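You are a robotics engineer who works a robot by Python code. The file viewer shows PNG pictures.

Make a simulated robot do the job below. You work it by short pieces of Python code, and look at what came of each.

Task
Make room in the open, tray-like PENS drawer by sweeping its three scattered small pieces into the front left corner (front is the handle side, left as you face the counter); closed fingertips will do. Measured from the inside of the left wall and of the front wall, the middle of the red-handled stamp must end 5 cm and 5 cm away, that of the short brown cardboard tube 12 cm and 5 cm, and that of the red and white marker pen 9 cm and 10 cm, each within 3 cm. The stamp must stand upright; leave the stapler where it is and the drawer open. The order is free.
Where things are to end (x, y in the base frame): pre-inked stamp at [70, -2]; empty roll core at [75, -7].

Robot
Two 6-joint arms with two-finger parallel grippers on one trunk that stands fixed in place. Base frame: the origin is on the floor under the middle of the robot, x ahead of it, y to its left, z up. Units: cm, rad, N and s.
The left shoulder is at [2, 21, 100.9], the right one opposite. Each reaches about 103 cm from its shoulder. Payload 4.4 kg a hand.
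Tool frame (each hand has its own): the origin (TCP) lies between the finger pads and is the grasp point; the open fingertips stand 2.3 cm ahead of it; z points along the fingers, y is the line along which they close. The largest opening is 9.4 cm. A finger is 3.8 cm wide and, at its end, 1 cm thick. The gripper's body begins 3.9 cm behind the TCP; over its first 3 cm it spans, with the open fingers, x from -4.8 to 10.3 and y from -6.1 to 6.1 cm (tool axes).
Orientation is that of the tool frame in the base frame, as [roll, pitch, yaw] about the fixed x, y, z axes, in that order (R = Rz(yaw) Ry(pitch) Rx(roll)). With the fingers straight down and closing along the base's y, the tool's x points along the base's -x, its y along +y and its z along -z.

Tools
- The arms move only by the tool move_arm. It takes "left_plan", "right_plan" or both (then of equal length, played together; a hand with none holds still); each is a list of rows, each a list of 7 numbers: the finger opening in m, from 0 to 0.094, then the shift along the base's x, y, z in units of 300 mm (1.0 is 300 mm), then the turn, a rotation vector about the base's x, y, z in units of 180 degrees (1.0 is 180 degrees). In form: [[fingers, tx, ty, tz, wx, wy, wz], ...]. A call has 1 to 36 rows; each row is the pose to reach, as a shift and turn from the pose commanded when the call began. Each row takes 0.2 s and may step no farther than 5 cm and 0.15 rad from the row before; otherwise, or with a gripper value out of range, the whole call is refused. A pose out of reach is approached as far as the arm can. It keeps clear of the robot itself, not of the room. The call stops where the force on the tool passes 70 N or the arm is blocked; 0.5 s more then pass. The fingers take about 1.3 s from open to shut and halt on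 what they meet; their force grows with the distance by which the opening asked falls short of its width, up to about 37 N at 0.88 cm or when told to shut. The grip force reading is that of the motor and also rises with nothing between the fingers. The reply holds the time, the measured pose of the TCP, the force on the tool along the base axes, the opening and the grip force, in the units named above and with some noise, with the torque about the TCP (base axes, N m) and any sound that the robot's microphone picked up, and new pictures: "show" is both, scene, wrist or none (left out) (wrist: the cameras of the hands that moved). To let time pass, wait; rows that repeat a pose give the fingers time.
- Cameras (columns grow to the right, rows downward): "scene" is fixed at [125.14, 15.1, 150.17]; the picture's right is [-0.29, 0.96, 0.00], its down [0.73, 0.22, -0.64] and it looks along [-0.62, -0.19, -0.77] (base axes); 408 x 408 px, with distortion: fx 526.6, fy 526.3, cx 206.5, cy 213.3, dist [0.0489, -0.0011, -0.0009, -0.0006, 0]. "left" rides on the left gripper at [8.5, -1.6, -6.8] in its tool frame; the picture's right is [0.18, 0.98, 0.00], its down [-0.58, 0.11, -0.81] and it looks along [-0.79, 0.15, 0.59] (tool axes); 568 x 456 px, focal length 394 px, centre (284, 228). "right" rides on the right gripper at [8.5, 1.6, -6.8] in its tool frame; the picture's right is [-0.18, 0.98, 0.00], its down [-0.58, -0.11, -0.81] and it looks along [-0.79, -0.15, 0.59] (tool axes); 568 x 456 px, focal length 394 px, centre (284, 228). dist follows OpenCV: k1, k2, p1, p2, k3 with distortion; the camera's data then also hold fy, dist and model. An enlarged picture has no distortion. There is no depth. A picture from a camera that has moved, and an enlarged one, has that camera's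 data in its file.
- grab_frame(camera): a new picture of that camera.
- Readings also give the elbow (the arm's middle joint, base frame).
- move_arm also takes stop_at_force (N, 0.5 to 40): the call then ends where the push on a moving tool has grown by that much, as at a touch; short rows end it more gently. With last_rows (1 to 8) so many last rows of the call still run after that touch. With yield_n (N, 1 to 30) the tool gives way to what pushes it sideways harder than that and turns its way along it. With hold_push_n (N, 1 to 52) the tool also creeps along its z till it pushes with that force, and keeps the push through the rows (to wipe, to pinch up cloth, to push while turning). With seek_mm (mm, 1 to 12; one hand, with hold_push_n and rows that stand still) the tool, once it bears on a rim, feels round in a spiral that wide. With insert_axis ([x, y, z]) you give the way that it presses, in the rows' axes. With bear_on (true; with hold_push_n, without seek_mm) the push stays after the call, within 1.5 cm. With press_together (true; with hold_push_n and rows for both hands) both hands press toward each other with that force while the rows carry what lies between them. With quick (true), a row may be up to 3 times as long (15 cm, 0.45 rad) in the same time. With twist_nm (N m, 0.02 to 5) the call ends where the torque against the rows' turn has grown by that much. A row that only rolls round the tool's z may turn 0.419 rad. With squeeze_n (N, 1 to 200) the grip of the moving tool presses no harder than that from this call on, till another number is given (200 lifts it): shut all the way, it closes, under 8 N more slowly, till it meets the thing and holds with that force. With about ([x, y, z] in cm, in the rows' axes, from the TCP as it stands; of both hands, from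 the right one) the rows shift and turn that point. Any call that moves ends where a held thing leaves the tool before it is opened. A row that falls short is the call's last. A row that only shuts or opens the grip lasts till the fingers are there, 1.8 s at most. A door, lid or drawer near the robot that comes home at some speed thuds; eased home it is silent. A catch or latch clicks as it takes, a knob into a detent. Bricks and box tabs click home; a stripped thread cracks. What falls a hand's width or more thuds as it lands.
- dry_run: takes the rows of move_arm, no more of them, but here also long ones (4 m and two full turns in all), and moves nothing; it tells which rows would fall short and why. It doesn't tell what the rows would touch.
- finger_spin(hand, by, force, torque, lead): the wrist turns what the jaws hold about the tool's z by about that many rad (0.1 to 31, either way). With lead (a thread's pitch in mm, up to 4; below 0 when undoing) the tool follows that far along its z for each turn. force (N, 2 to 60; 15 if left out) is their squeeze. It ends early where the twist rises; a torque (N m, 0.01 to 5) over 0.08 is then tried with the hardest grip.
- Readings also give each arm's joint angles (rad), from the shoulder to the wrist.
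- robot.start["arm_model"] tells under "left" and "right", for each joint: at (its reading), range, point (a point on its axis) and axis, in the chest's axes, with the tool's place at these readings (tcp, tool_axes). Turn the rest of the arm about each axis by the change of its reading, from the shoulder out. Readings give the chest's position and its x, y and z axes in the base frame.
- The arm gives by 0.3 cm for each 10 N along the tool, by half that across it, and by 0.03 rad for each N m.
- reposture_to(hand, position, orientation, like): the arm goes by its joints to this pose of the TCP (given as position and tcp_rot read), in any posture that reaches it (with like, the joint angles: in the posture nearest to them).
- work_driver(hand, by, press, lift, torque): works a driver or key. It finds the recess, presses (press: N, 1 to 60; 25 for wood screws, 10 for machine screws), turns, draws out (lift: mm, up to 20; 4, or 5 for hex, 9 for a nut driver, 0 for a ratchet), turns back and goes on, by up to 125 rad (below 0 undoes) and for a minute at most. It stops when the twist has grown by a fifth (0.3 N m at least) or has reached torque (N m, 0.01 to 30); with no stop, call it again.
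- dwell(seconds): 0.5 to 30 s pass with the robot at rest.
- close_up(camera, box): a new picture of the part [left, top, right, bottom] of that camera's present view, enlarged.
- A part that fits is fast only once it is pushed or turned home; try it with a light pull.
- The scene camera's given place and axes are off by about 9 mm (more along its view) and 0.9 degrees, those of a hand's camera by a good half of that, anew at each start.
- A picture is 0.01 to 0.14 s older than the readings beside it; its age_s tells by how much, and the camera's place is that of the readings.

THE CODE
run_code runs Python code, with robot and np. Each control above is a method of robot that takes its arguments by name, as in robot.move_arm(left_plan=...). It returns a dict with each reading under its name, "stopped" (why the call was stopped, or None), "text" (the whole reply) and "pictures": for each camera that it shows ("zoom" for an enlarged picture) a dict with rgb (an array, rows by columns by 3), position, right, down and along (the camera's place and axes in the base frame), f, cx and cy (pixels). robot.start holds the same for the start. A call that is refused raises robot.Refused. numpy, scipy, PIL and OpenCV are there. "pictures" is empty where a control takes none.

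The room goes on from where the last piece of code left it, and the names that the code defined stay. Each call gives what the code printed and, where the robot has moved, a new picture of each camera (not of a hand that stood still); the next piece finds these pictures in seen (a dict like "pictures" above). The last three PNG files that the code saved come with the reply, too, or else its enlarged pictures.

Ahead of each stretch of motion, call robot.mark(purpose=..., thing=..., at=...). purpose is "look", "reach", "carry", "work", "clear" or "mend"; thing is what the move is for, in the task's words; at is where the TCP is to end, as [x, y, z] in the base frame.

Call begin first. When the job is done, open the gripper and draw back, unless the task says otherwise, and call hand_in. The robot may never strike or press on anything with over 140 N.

Request:
begin()

```text
The code runs in /workdir/runs/start0.
clock: 0.0
left_position: [71.96, 22.55, 97.85]
left_tcp_rot: [-3.141, 0.0, -3.142]
left_wrist_force: [-0.4, -1.1, 0.3]
left_ft_torque: [-0.01, -0.01, -0.02]
left_gripper_width: 9.37
left_grip_force: 0.0
left_joint angles: [-0.143, 0.778, 0.0, 1.417, -0.403, 1.035, 0.365]
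left_elbow: [37.47, 26.81, 131.32]
right_position: [53.62, -25.62, 99.07]
right_tcp_rot: [3.141, 0.0, -3.141]
right_wrist_force: [0.5, -0.1, -0.1]
right_ft_torque: [0.03, 0.01, 0.0]
right_gripper_width: 9.4
right_grip_force: 0.1
right_joint angles: [-0.143, 0.414, 0.0, 2.065, -0.503, 0.78, 0.524]
right_elbow: [24.31, -31.96, 140.58]
chest position: [-0.1, -0.09, 100.84]
chest axes: [[1.0, 0.0, 0.0], [0.0, 1.0, 0.0], [0.0, 0.0, 1.0]]
at 0 s; pictures: scene, right, left
```

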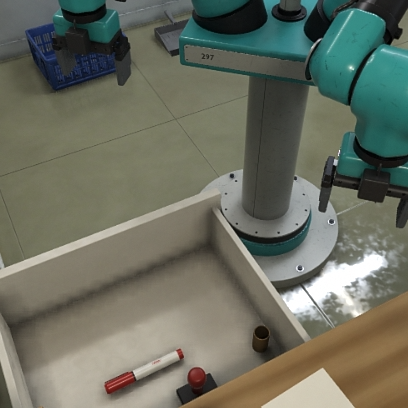

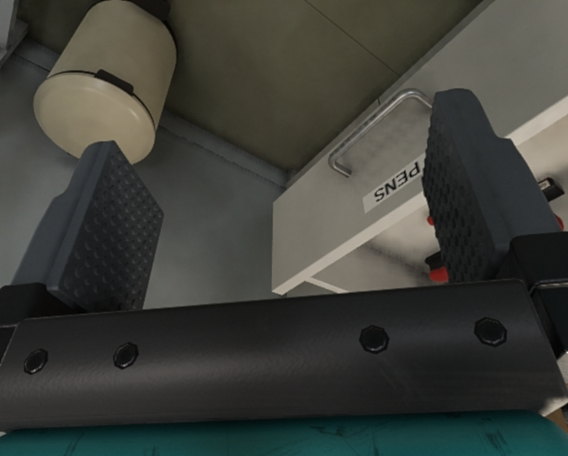

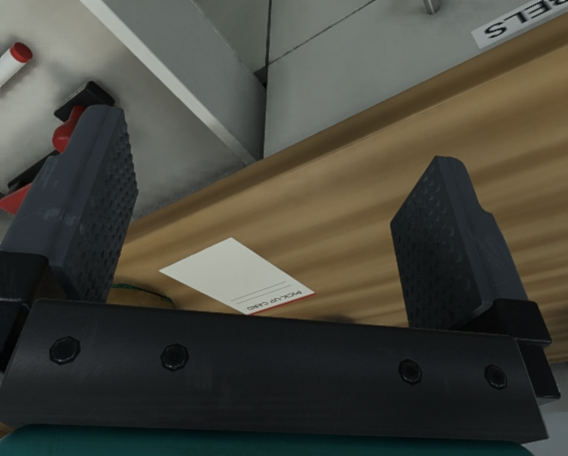

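```python
import numpy as np, cv2
from PIL import Image
S=robot.start
print(S.keys())
for k,p in S['pictures'].items():
    print(k,{a:(b if a!='rgb' else b.shape) for a,b in p.items()})
print(S['arm_model'])
for k,p in S['pictures'].items():
    im=Image.fromarray(p['rgb']); im.resize((im.width*5//2,im.height*5//2),Image.LANCZOS).save(f'{k}.png')
```

```text
dict_keys(['stopped', 'text', 'clock', 'left_position', 'left_tcp_rot', 'left_wrist_force', 'left_ft_torque', 'left_gripper_width', 'left_grip_force', 'left_joint angles', 'left_elbow', 'right_position', 'right_tcp_rot', 'right_wrist_force', 'right_ft_torque', 'right_gripper_width', 'right_grip_force', 'right_joint angles', 'right_elbow', 'chest position', 'chest axes', 'pictures', 'arm_model'])
scene {'position': array([125.14,  15.1 , 150.17]), 'right': array([-0.2885,  0.9575,  0.    ]), 'down': array([ 0.7324,  0.2207, -0.6441]), 'along': array([-0.6167, -0.1858, -0.765 ]), 'f': 526.6, 'cx': 206.5, 'cy': 213.3, 'fy': 526.3, 'dist': array([ 0.0489, -0.0011, -0.0009, -0.0006,  0.    ]), 'model': 'radial', 'age_s': 0.058, 'rgb': (408, 408, 3)}
right {'position': array([ 45.1 , -24.06, 106.  ]), 'right': array([ 1.841e-01,  9.829e-01, -8.000e-04]), 'down': array([ 0.5824, -0.1084,  0.8057]), 'along': array([ 0.7918, -0.1489, -0.5924]), 'f': 393.9, 'cx': 284.0, 'cy': 228.0, 'age_s': 0.016, 'rgb': (456, 568, 3)}
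left {'position': array([ 63.51,  20.96, 104.78]), 'right': array([-0.1833,  0.983 , -0.0021]), 'down': array([0.5812, 0.1101, 0.8063]), 'along': array([ 0.7929,  0.1465, -0.5915]), 'f': 393.9, 'cx': 284.0, 'cy': 228.0, 'age_s': 0.039, 'rgb': (456, 568, 3)}
{'left': {'at': [-0.14259, 0.77807, 0.0, 1.41668, -0.40369, 1.03585, 0.3653], 'range': [[-2.25147, 2.25147], [-1.46608, 2.05949], [0.0, 0.0], [0.03491, 2.56563], [-2.86234, 2.86234], [-2.00713, 2.00713], [-3.00197, 3.00197]], 'point': [[2.0, 14.84, -16.77], [2.0, 20.96, 0.0], [11.75, 23.07, 9.87], [37.38, 26.62, 30.32], [49.27, 23.79, 27.53], [72.03, 22.61, 14.69], [72.03, 22.59, 7.69]], 'axis': [[0.0, 0.3429, 0.9394], [0.1421, 0.9298, -0.3394], [0.0, 0.0, 0.0], [0.1421, 0.9298, -0.3394], [-0.8033, 0.3087, 0.5094], [0.3579, 0.9338, -0.0015], [0.0, 0.0016, 1.0]], 'slides': [False, False, False, False, False, False, False], 'tcp': [72.03, 22.58, -3.01], 'tool_axes': [[-1.0, 0.0007, 0.0], [0.0007, 1.0, -0.0015], [0.0, -0.0016, -1.0]]}, 'right': {'at': [-0.14242, 0.41417, 0.0, 2.06455, -0.50335, 0.78051, 0.52412], 'range': [[-2.25147, 2.25147], [-1.46608, 2.05949], [0.0, 0.0], [0.03491, 2.56563], [-2.86234, 2.86234], [-2.00713, 2.00713], [-3.00197, 3.00197]], 'point': [[2.0, -14.84, -16.77], [2.0, -20.96, 0.0], [7.59, -24.61, 12.34], [24.34, -32.07, 39.76], [34.76, -28.32, 33.86], [53.64, -25.56, 15.97], [53.64, -25.56, 8.97]], 'axis': [[0.0, 0.3429, -0.9394], [-0.1419, 0.9299, 0.3394], [0.0, 0.0, 0.0], [-0.1419, 0.9299, 0.3394], [0.6091, 0.3523, -0.7105], [-0.5007, 0.8656, 0.0], [0.0001, 0.0001, -1.0]], 'slides': [False, False, False, False, False, False, False], 'tcp': [53.64, -25.56, -1.73], 'tool_axes': [[-1.0, -0.0002, -0.0001], [-0.0002, 1.0, 0.0001], [0.0001, 0.0001, -1.0]]}}
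at 0 s; pictures: scene.png, right.png, left.png
```

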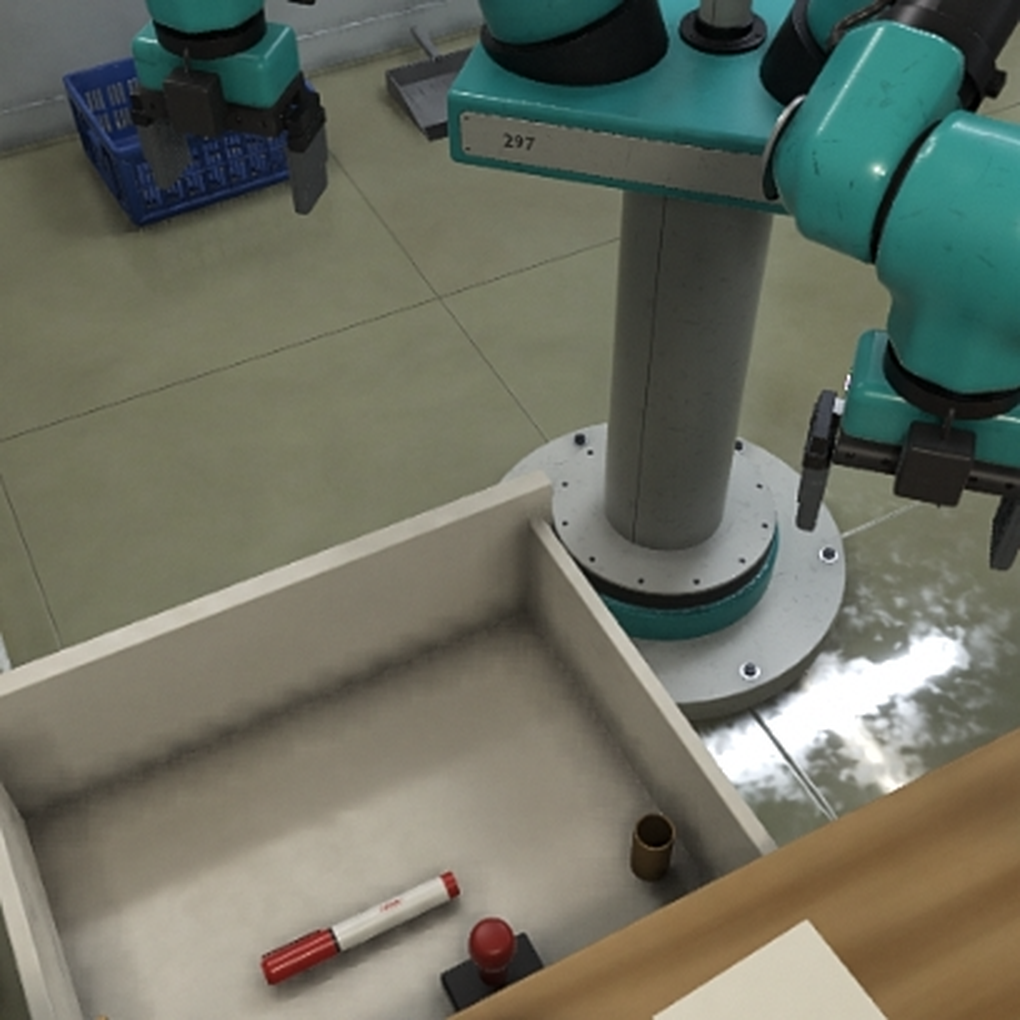

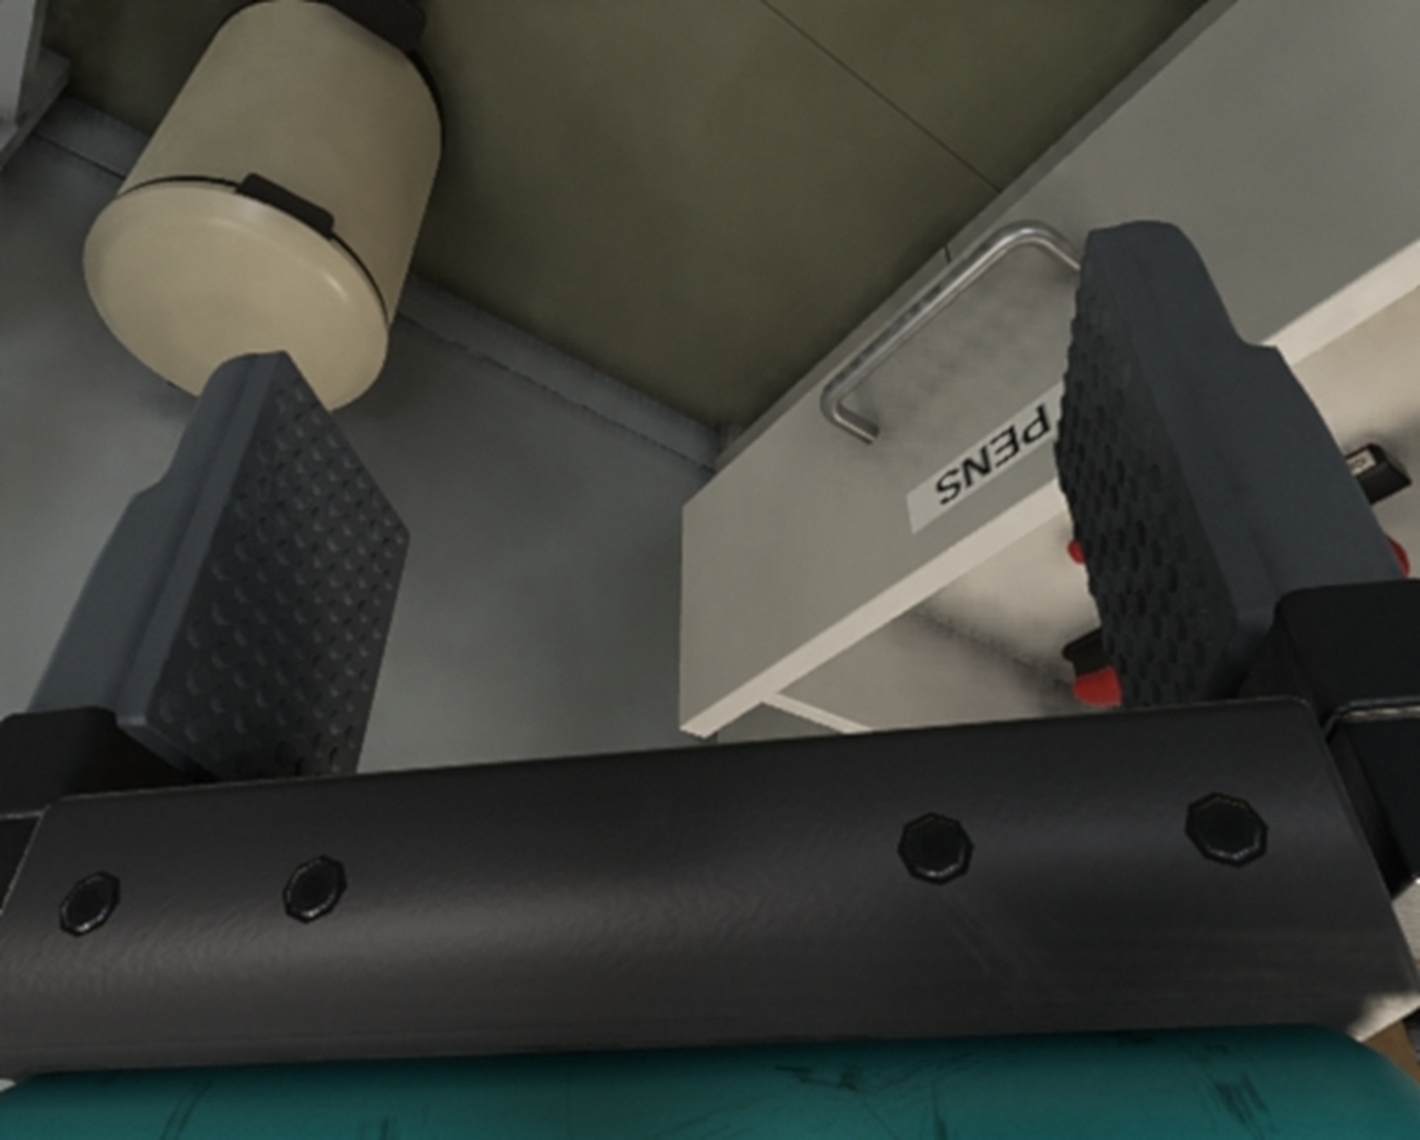

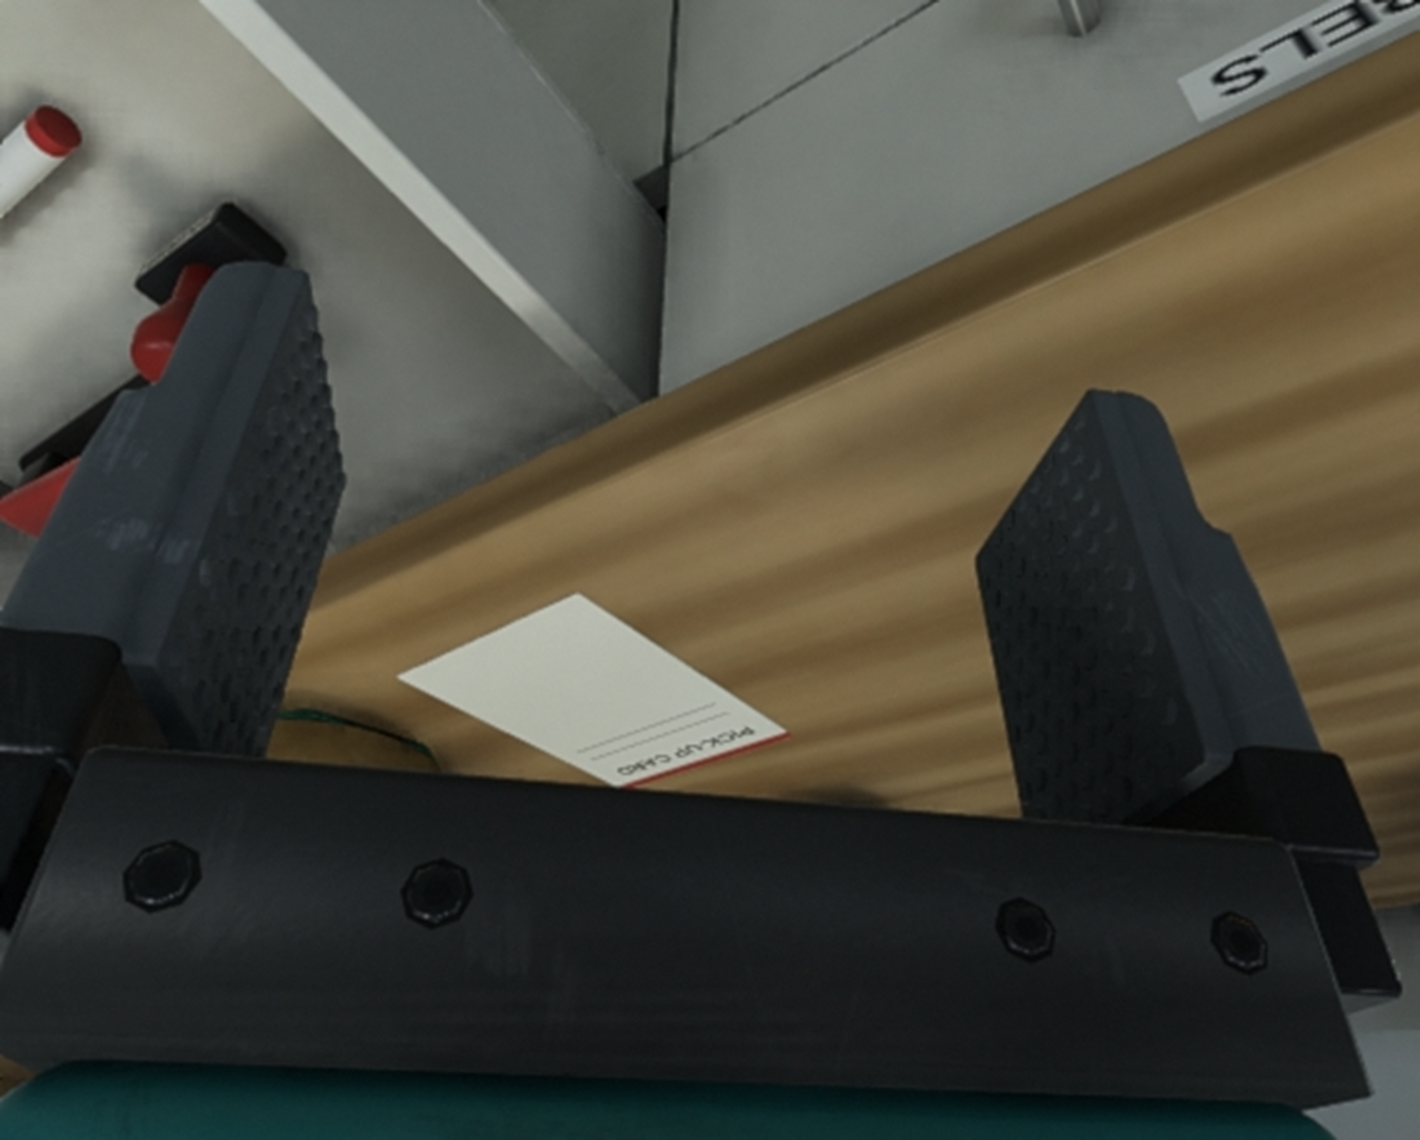

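```python
def sv(p,name,s=1):
    im=Image.fromarray(p['rgb'])
    if s!=1: im=im.resize((int(im.width*s),int(im.height*s)),Image.LANCZOS)
    im.save(name)
Z={}
for n,(c,b) in {'a':('scene',[170,170,320,380]),'b':('scene',[90,310,290,408]),'c':('scene',[0,230,140,408])}.items():
    r=robot.close_up(camera=c,box=b); p=r['pictures']['zoom']; Z[n]=p
    print(n,{a:(b if a!='rgb' else b.shape) for a,b in p.items()})
    sv(p,f'z{n}.png')
```

```text
a {'position': array([125.14,  15.1 , 150.17]), 'right': array([-0.2885,  0.9575,  0.    ]), 'down': array([ 0.7324,  0.2207, -0.6441]), 'along': array([-0.6167, -0.1858, -0.765 ]), 'f': 1026.2, 'cx': 129.1, 'cy': 84.2, 'age_s': 0.058, 'rgb': (408, 408, 3)}
b {'position': array([125.14,  15.1 , 150.17]), 'right': array([-0.2885,  0.9575,  0.    ]), 'down': array([ 0.7324,  0.2207, -0.6441]), 'along': array([-0.6167, -0.1858, -0.765 ]), 'f': 1077.9, 'cx': 237.4, 'cy': -27.3, 'age_s': 0.058, 'rgb': (408, 408, 3)}
c {'position': array([125.14,  15.1 , 150.17]), 'right': array([-0.2885,  0.9575,  0.    ]), 'down': array([ 0.7324,  0.2207, -0.6441]), 'along': array([-0.6167, -0.1858, -0.765 ]), 'f': 1214.5, 'cx': 490.3, 'cy': -38.6, 'age_s': 0.058, 'rgb': (408, 408, 3)}
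at 0 s; pictures: za.png, zb.png, zc.png
```

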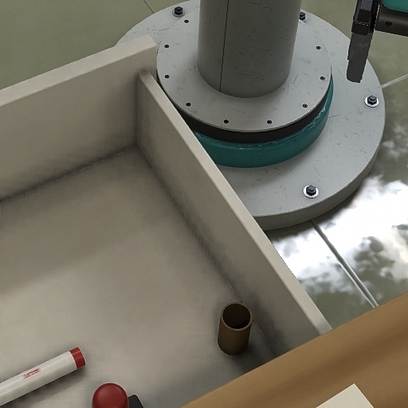

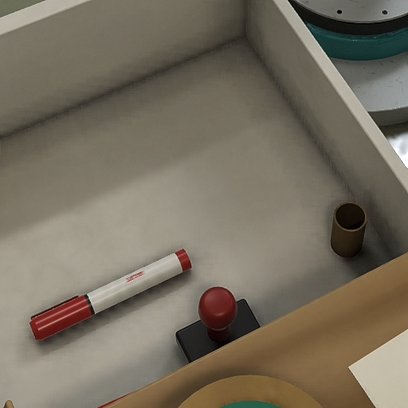

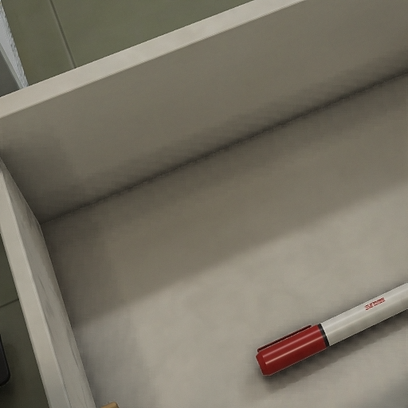

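```python
def zoom(c,b,n,s=2):
    r=robot.close_up(camera=c,box=b); p=r['pictures']['zoom']; Z[n]=p
    print(n,p['f'],p['cx'],p['cy'],p['rgb'].shape)
    sv(p,f'z{n}.png',s); return p
zoom('scene',[170,318,280,408],'d')
zoom('left',[0,0,160,230],'e')
zoom('right',[408,140,568,300],'f')
```

```text
d 1956.9 135.4 -350.4 (408, 408, 3)
e 781.0 563.1 452.0 (456, 568, 3)
f 1122.7 -241.4 250.8 (456, 568, 3)
at 0 s; pictures: zd.png, ze.png, zf.png
```

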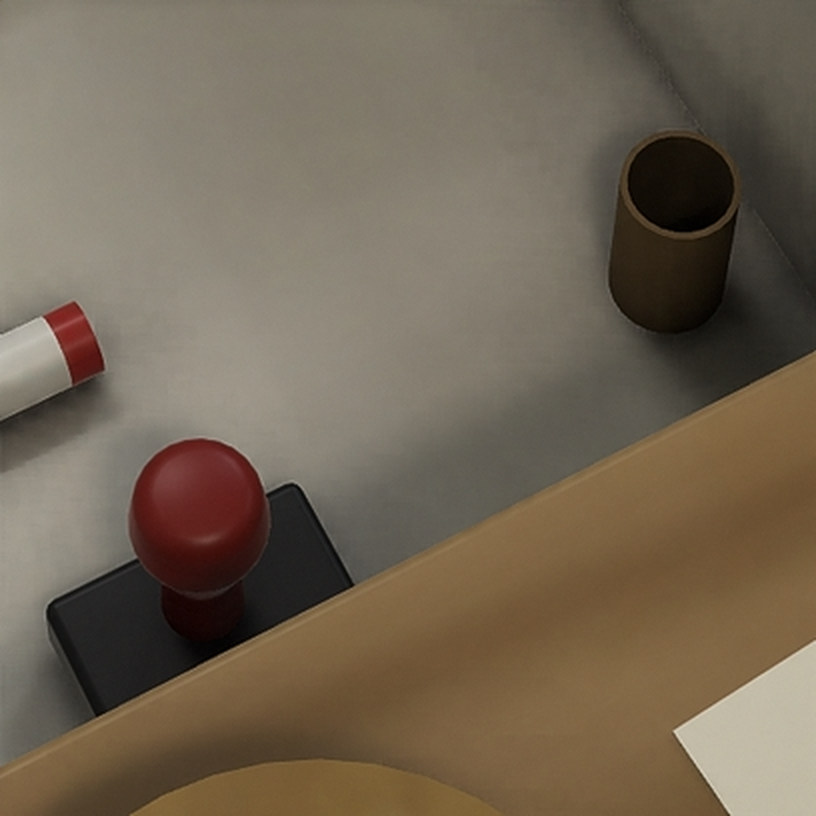

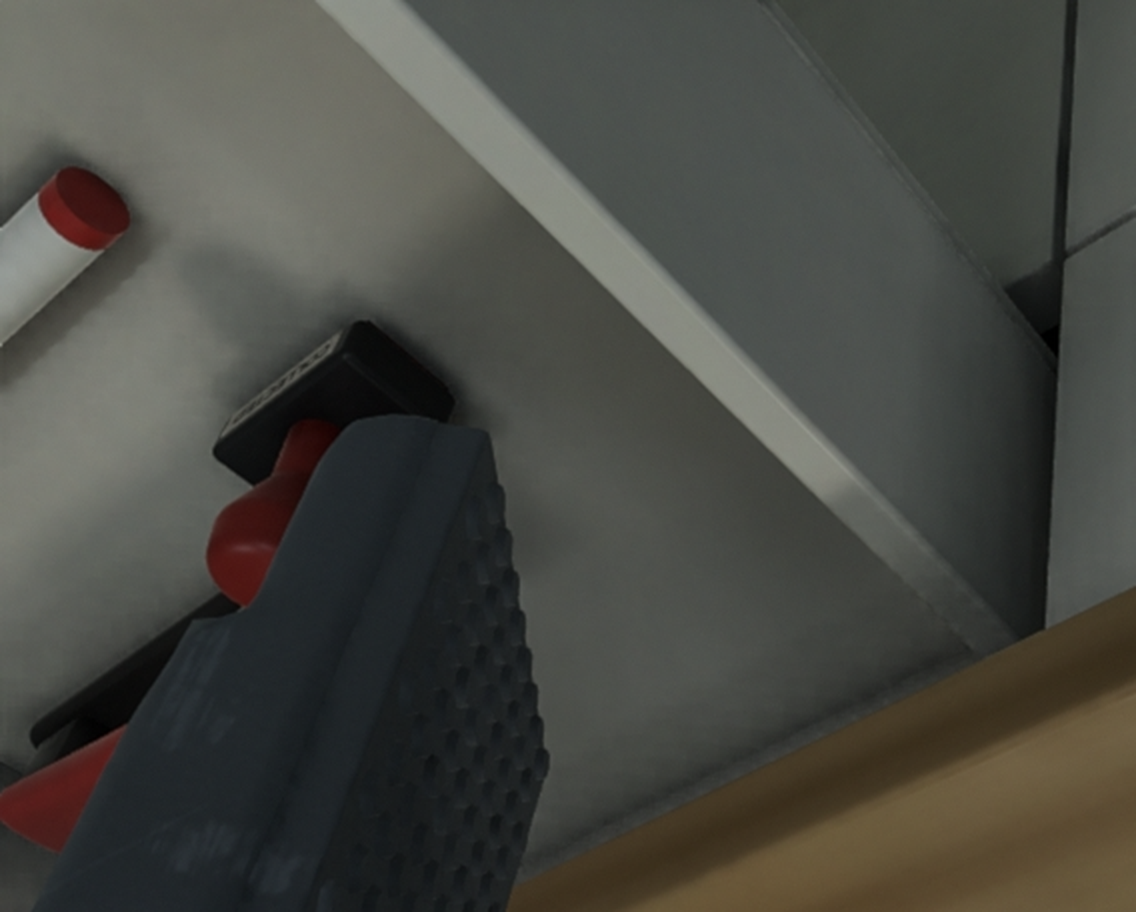

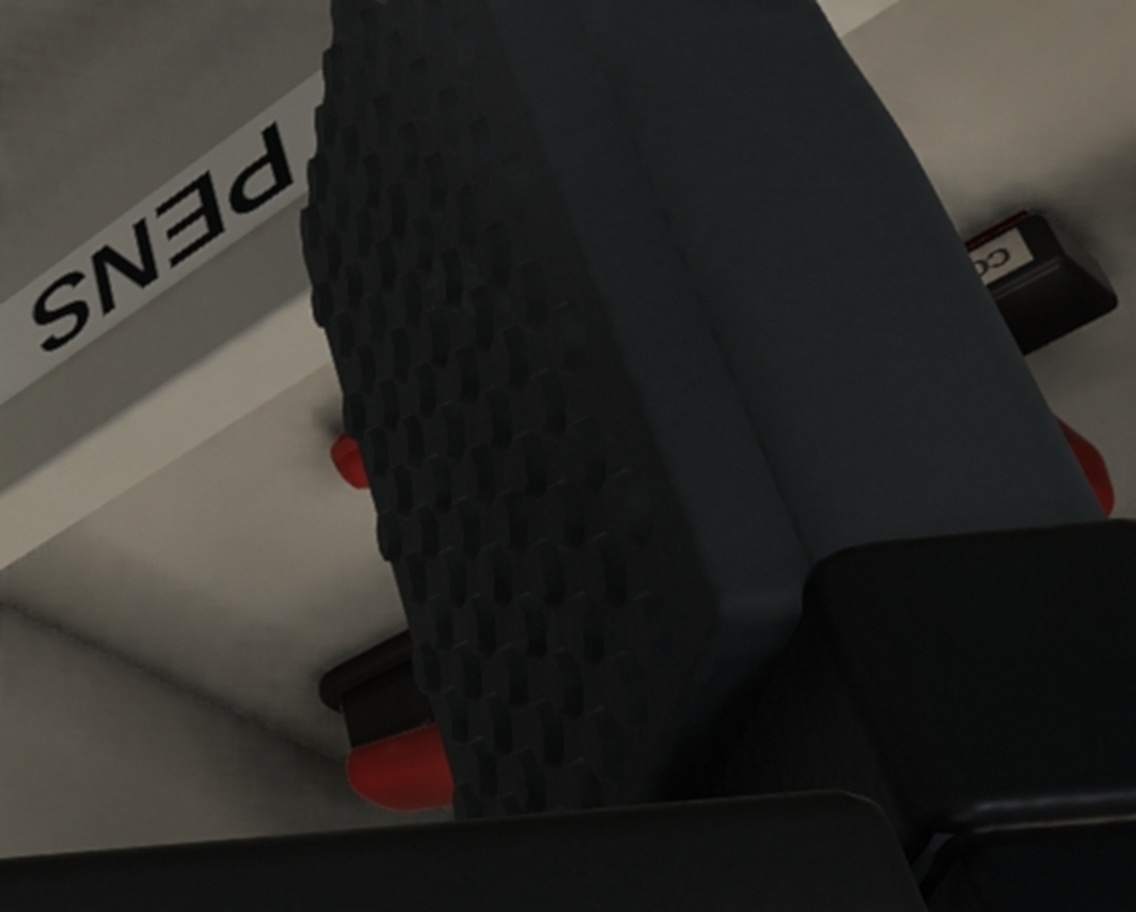

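```python
def ray(p,u,v):
    if 'dist' in p and p.get('dist') is not None:
        K=np.array([[p['f'],0,p['cx']],[0,p.get('fy',p['f']),p['cy']],[0,0,1]])
        x,y=cv2.undistortPoints(np.array([[[u,v]]],float),K,np.array(p['dist'])).ravel()
    else: x=(u-p['cx'])/p['f']; y=(v-p['cy'])/p['f']
    d=p['along']+x*p['right']+y*p['down']
    return np.array(p['position'],float),d/np.linalg.norm(d)
def R_(p,u,v,s): return ray(p,(u+.5)/s-.5,(v+.5)/s-.5)
def tri(*rs):
    A=np.zeros((3,3));b=np.zeros(3)
    for o,d in rs:
        M=np.eye(3)-np.outer(d,d);A+=M;b+=M@o
    X=np.linalg.solve(A,b)
    return X.round(2),[round(float(np.linalg.norm(np.cross(X-o,d))),2) for o,d in rs]
def onz(r,z):
    o,d=r; return (o+d*(z-o[2])/d[2]).round(2)
def proj(p,X):
    q=np.array(X,float)-p['position'];z=q@p['along'];x=q@p['right']/z;y=q@p['down']/z
    if 'dist' in p:
        k1,k2,p1,p2,k3=p['dist'];r2=x*x+y*y;s=1+k1*r2+k2*r2*r2
        x,y=x*s+2*p1*x*y+p2*(r2+2*x*x),y*s+p1*(r2+2*y*y)+2*p2*x*y
    return np.array([p['cx']+p['f']*x,p['cy']+p['f']*y])
P0=S['pictures'];sc,L0,R0=P0['scene'],P0['left'],P0['right']
print('pen end',tri(R_(Z['d'],88,338,2),R_(Z['e'],92,201,2)))
print('stamp FL',tri(R_(Z['d'],293,485,2),R_(Z['e'],345,355,2),R_(Z['f'],1058,258,2)))
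print('stamp FL hands',tri(R_(Z['e'],345,355,2),R_(Z['f'],1058,258,2)))
print('stamp FR',tri(R_(Z['d'],50,606,2),R_(Z['e'],215,452,2)))
print('card',tri(R_(Z['d'],673,732,2),R_(L0,398,677,2.5)))
print('card',tri(R_(sc,808,920,2.5),R_(L0,579,593,2.5)))
print('knob',tri(R_(Z['d'],199,515,2),R_(Z['e'],260,548,2)))
print('stapler end',tri(R_(Z['f'],325,690,2),R_(Z['e'],35,738,2)))
```

```text
pen end (array([88.96, -0.34, 67.65]), [0.27, 0.27])
stamp FL (array([91.56,  5.28, 68.88]), [0.2, 0.15, 0.14])
stamp FL hands (array([91.5 ,  5.16, 68.95]), [0.09, 0.09])
stamp FR (array([95.5 ,  1.1 , 68.77]), [0.2, 0.2])
card (array([100.32,  14.71,  84.48]), [0.05, 0.05])
card (array([92.97, 21.41, 84.44]), [0.17, 0.17])
knob (array([94.46,  4.06, 73.34]), [0.3, 0.3])
stapler end (array([111.29,  -9.73,  67.43]), [0.2, 0.2])
at 0 s; pictures: none, as the robot has not moved
```

```python
zoom('scene',[175,175,265,265],'g')
zoom('scene',[0,255,90,345],'h')
zoom('right',[250,180,370,310],'i')
```

```text
g 2386.6 142.7 173.4 (408, 408, 3)
h 2395.3 933.2 -188.6 (408, 408, 3)
i 1381.8 192.8 168.4 (456, 568, 3)
at 0 s; pictures: zg.png, zh.png, zi.png
```

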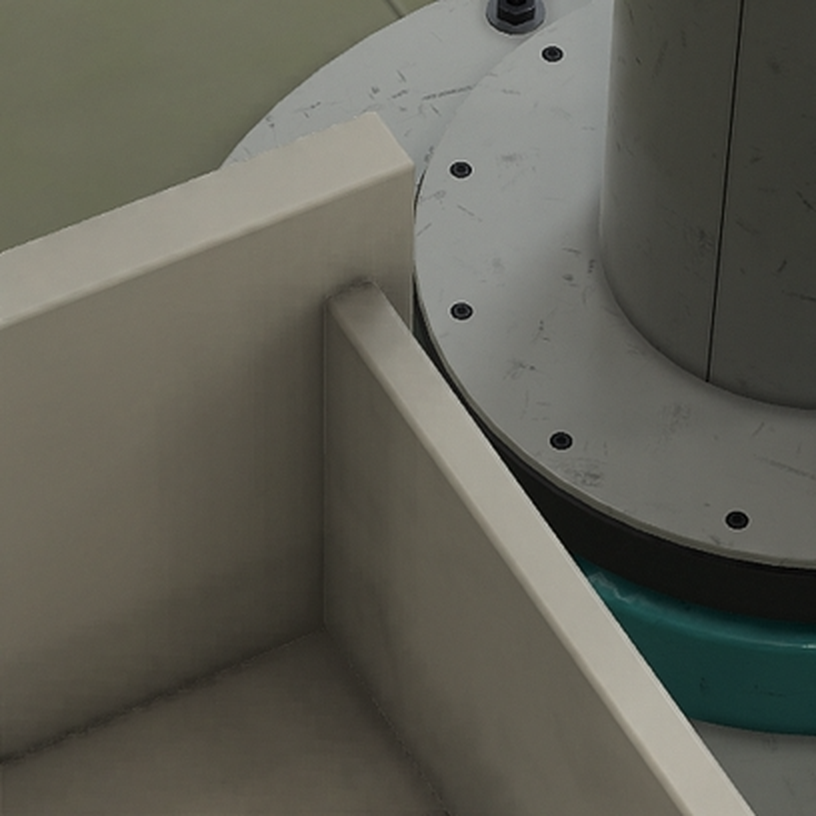

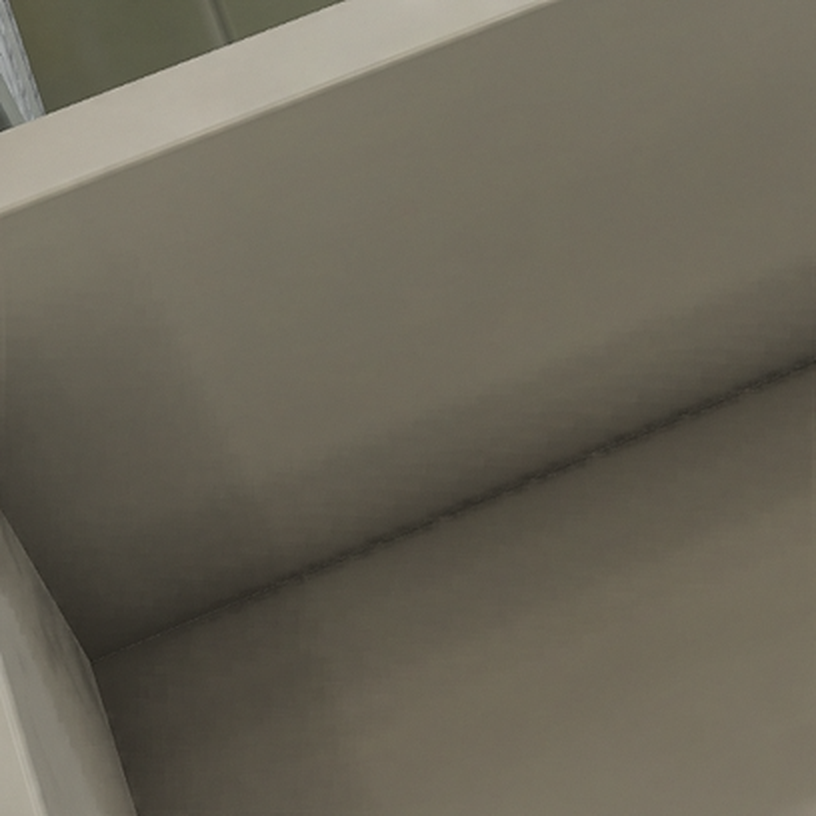

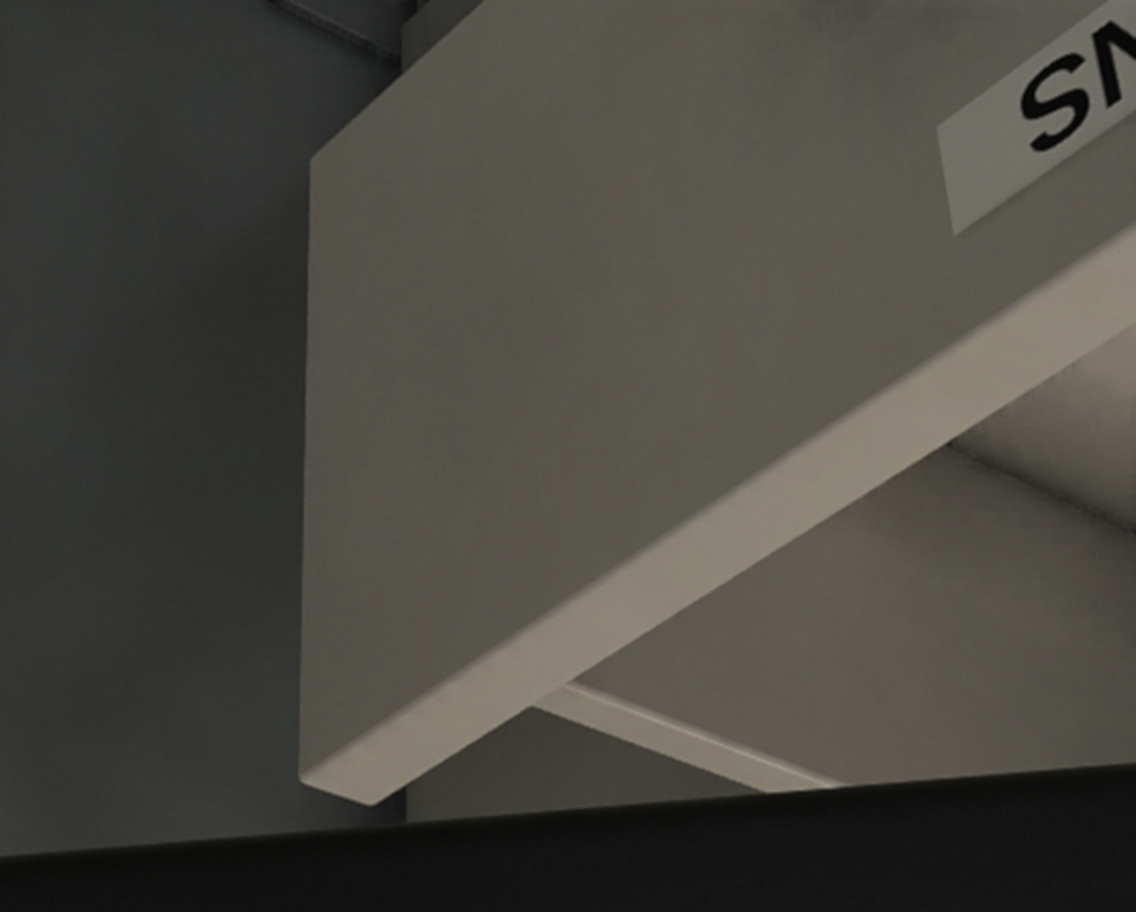

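```python
zf=66.7
C=onz(R_(Z['g'],325,628,2),zf); CR=onz(R_(Z['h'],92,660,2),zf)
print(C,CR,np.linalg.norm(CR-C),np.degrees(np.arctan2(*(CR-C)[1::-1])))
LB=onz(R_(Z['d'],812,298,2),zf);print(LB,np.degrees(np.arctan2(*(LB-C)[1::-1])))
U=(CR-C)/np.linalg.norm(CR-C);V=np.array([-U[1],U[0],0])
def uv(X): X=np.array(X,float);return np.array([(X-C)@U,(X-C)@V,X[2]]).round(2)
def xyz(u,v,z): X=C+u*U+v*V; X[2]=z; return X
def onplane(r,P,n): o,d=r; return o+d*((P-o)@n)/(d@n)
print('side top',uv(onplane(R_(Z['g'],328,298,2),C,V)),uv(onplane(R_(Z['g'],372,280,2),C,V)))
print('front top',uv(onplane(R_(Z['g'],412,165,2),C,V)),uv(onplane(R_(Z['h'],0,215,2),C,V)))
for z in (79.5,80,80.5,81):print(z,'R front top',uv(onz(R_(Z['i'],372,805,2),z)),uv(onz(R_(Z['i'],1135,325,2),z)),uv(onz(R_(Z['i'],300,779,2),z)),uv(onz(R_(R0,1419,270,2.5),z)))
for z in (76,76.5,77,77.5):print(z,'L side top',uv(onz(R_(Z['e'],318,0,2),z)),uv(onz(R_(Z['e'],975,655,2),z)))
print('counter edge',[uv(onz(R_(Z['d'],*a,2),84.4)) for a in [(0,768),(815,353)]],[uv(onz(R_(L0,*a,2.5),84.4)) for a in [(320,610),(1419,110)]])
print('pen',uv(onz(R_(Z['d'],88,338,2),67.6)),uv(onz(R_(Z['b'],33,328,1),67.6)))
print('stamp',uv([91.56,5.28,68.9]),uv([95.5,1.1,68.8]),uv(onz(R_(Z['e'],447,420,2),68.8)),uv(onz(R_(Z['f'],1116,302,2),68.8)),uv([94.46,4.06,73.3]))
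print('tube bottom',uv(onz(R_(Z['d'],667,281,2),zf)),[uv(onz(R_(Z['d'],680,184,2),z)) for z in (71,71.5,72)], uv(onz(R_(Z['d'],620,184,2),71.5)),uv(onz(R_(Z['d'],741,184,2),71.5)))
print('stapler',uv([111.29,-9.73,67.43]),uv(onz(R_(Z['e'],225,595,2),67)))
print('targets',uv([70,-2,0]),uv([75,-7,0]),xyz(5,5,0),xyz(12,5,0),xyz(9,10,0))
print('hands',uv(S['left_position']),uv(S['right_position']),'shoulders',uv([2,21,100.9]),uv([2,-21,100.9]))
print('cabinet face', uv(onz(R_(Z['e'],1045,630,2),76.5)))
```

```text
[65.26 -2.05 66.7 ] [ 92.72 -30.38  66.7 ] 39.454283671104704 -45.89340900090852
[82.95 15.35 66.7 ] 44.52649194126508
side top [1.000e-02 0.000e+00 7.773e+01] [-0.99 -0.   77.76]
front top [-1.83 -0.   80.76] [37.08  0.   80.63]
79.5 R front top [44.93  0.35 79.5 ] [23.97  0.64 79.5 ] [44.82 -1.54 79.5 ] [ 4.77  0.12 79.5 ]
80 R front top [44.12 -0.22 80.  ] [2.355e+01 6.000e-02 8.000e+01] [44.01 -2.08 80.  ] [ 4.72 -0.44 80.  ]
80.5 R front top [43.3  -0.79 80.5 ] [23.13 -0.52 80.5 ] [43.21 -2.61 80.5 ] [ 4.65 -1.   80.5 ]
81 R front top [42.49 -1.35 81.  ] [22.71 -1.08 81.  ] [42.4  -3.14 81.  ] [ 4.61 -1.57 81.  ]
76 L side top [ 1.03 17.46 76.  ] [ 1.27 36.29 76.  ]
76.5 L side top [ 0.7  17.41 76.5 ] [ 0.94 35.91 76.5 ]
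77 L side top [ 0.38 17.36 77.  ] [ 0.61 35.54 77.  ]
77.5 L side top [6.000e-02 1.731e+01 7.750e+01] [ 0.28 35.17 77.5 ]
counter edge [array([22.67, 32.13, 84.4 ]), array([ 6.61, 32.12, 84.4 ])] [array([11.1 , 31.97, 84.4 ]), array([-24.15,  32.35,  84.4 ])]
pen [15.15 18.46 67.6 ] [28.39 18.16 67.6 ]
stamp [13.04 23.99 68.9 ] [18.79 23.91 68.8 ] [12.58 26.64 68.8 ] [13.18 27.03 68.8 ] [15.94 25.22 73.3 ]
tube bottom [ 2.56 22.92 66.7 ] [array([ 2.48, 22.7 , 71.  ]), array([ 2.65, 22.9 , 71.5 ]), array([ 2.82, 23.11, 72.  ])] [ 3.82 22.3  71.5 ] [ 1.45 23.52 71.5 ]
stapler [37.55 27.71 67.43] [25.74 27.58 67.  ]
targets [3.26 3.44 0.  ] [10.33  3.55  0.  ] [72.3302082  -2.16025419  0.        ] [77.20217601 -7.18657786  0.        ] [78.704421   -1.55246214  0.        ]
hands [-13.    21.93  97.85] [  8.82 -24.76  99.07] shoulders [-60.58 -29.38 100.9 ] [-30.42 -58.61 100.9 ]
cabinet face [-1.03 36.19 76.5 ]
at 0 s; pictures: none, as the robot has not moved
```

```python
zoom('scene',[300,110,430,240],'j',2.5) if False else None
try: zoom('scene',[308,95,408,245],'j',2.5)
except Exception as e: print(e)
zoom('scene',[40,0,140,100],'k',2.5)
zoom('scene',[195,150,345,300],'l',2.5)
for n,h in (('j','left'),('k','right')):
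    T=np.array(S[h+'_position'])
    for dy in (-4.7,4.7):
        for dx in (-1.9,1.9):
            print(n,dx,dy,((proj(Z[n],T+[dx,dy,-2.3])+.5)*2.5-.5).round())
print(((proj(Z['l'],[0,0,0])+.5)*2.5-.5).round())
```

```text
j 1436.4 -172.1 321.4 (408, 408, 3)
k 2163.0 678.4 869.0 (408, 408, 3)
l 1432.5 31.6 172.0 (408, 408, 3)
j -1.9 -4.7 [455. 587.]
j 1.9 -4.7 [429. 717.]
j -1.9 4.7 [915. 683.]
j 1.9 4.7 [904. 820.]
k -1.9 -4.7 [421. 492.]
k 1.9 -4.7 [324. 612.]
k -1.9 4.7 [921. 581.]
k 1.9 4.7 [836. 706.]
[478. 463.]
at 0 s; pictures: zj.png, zk.png, zl.png
```

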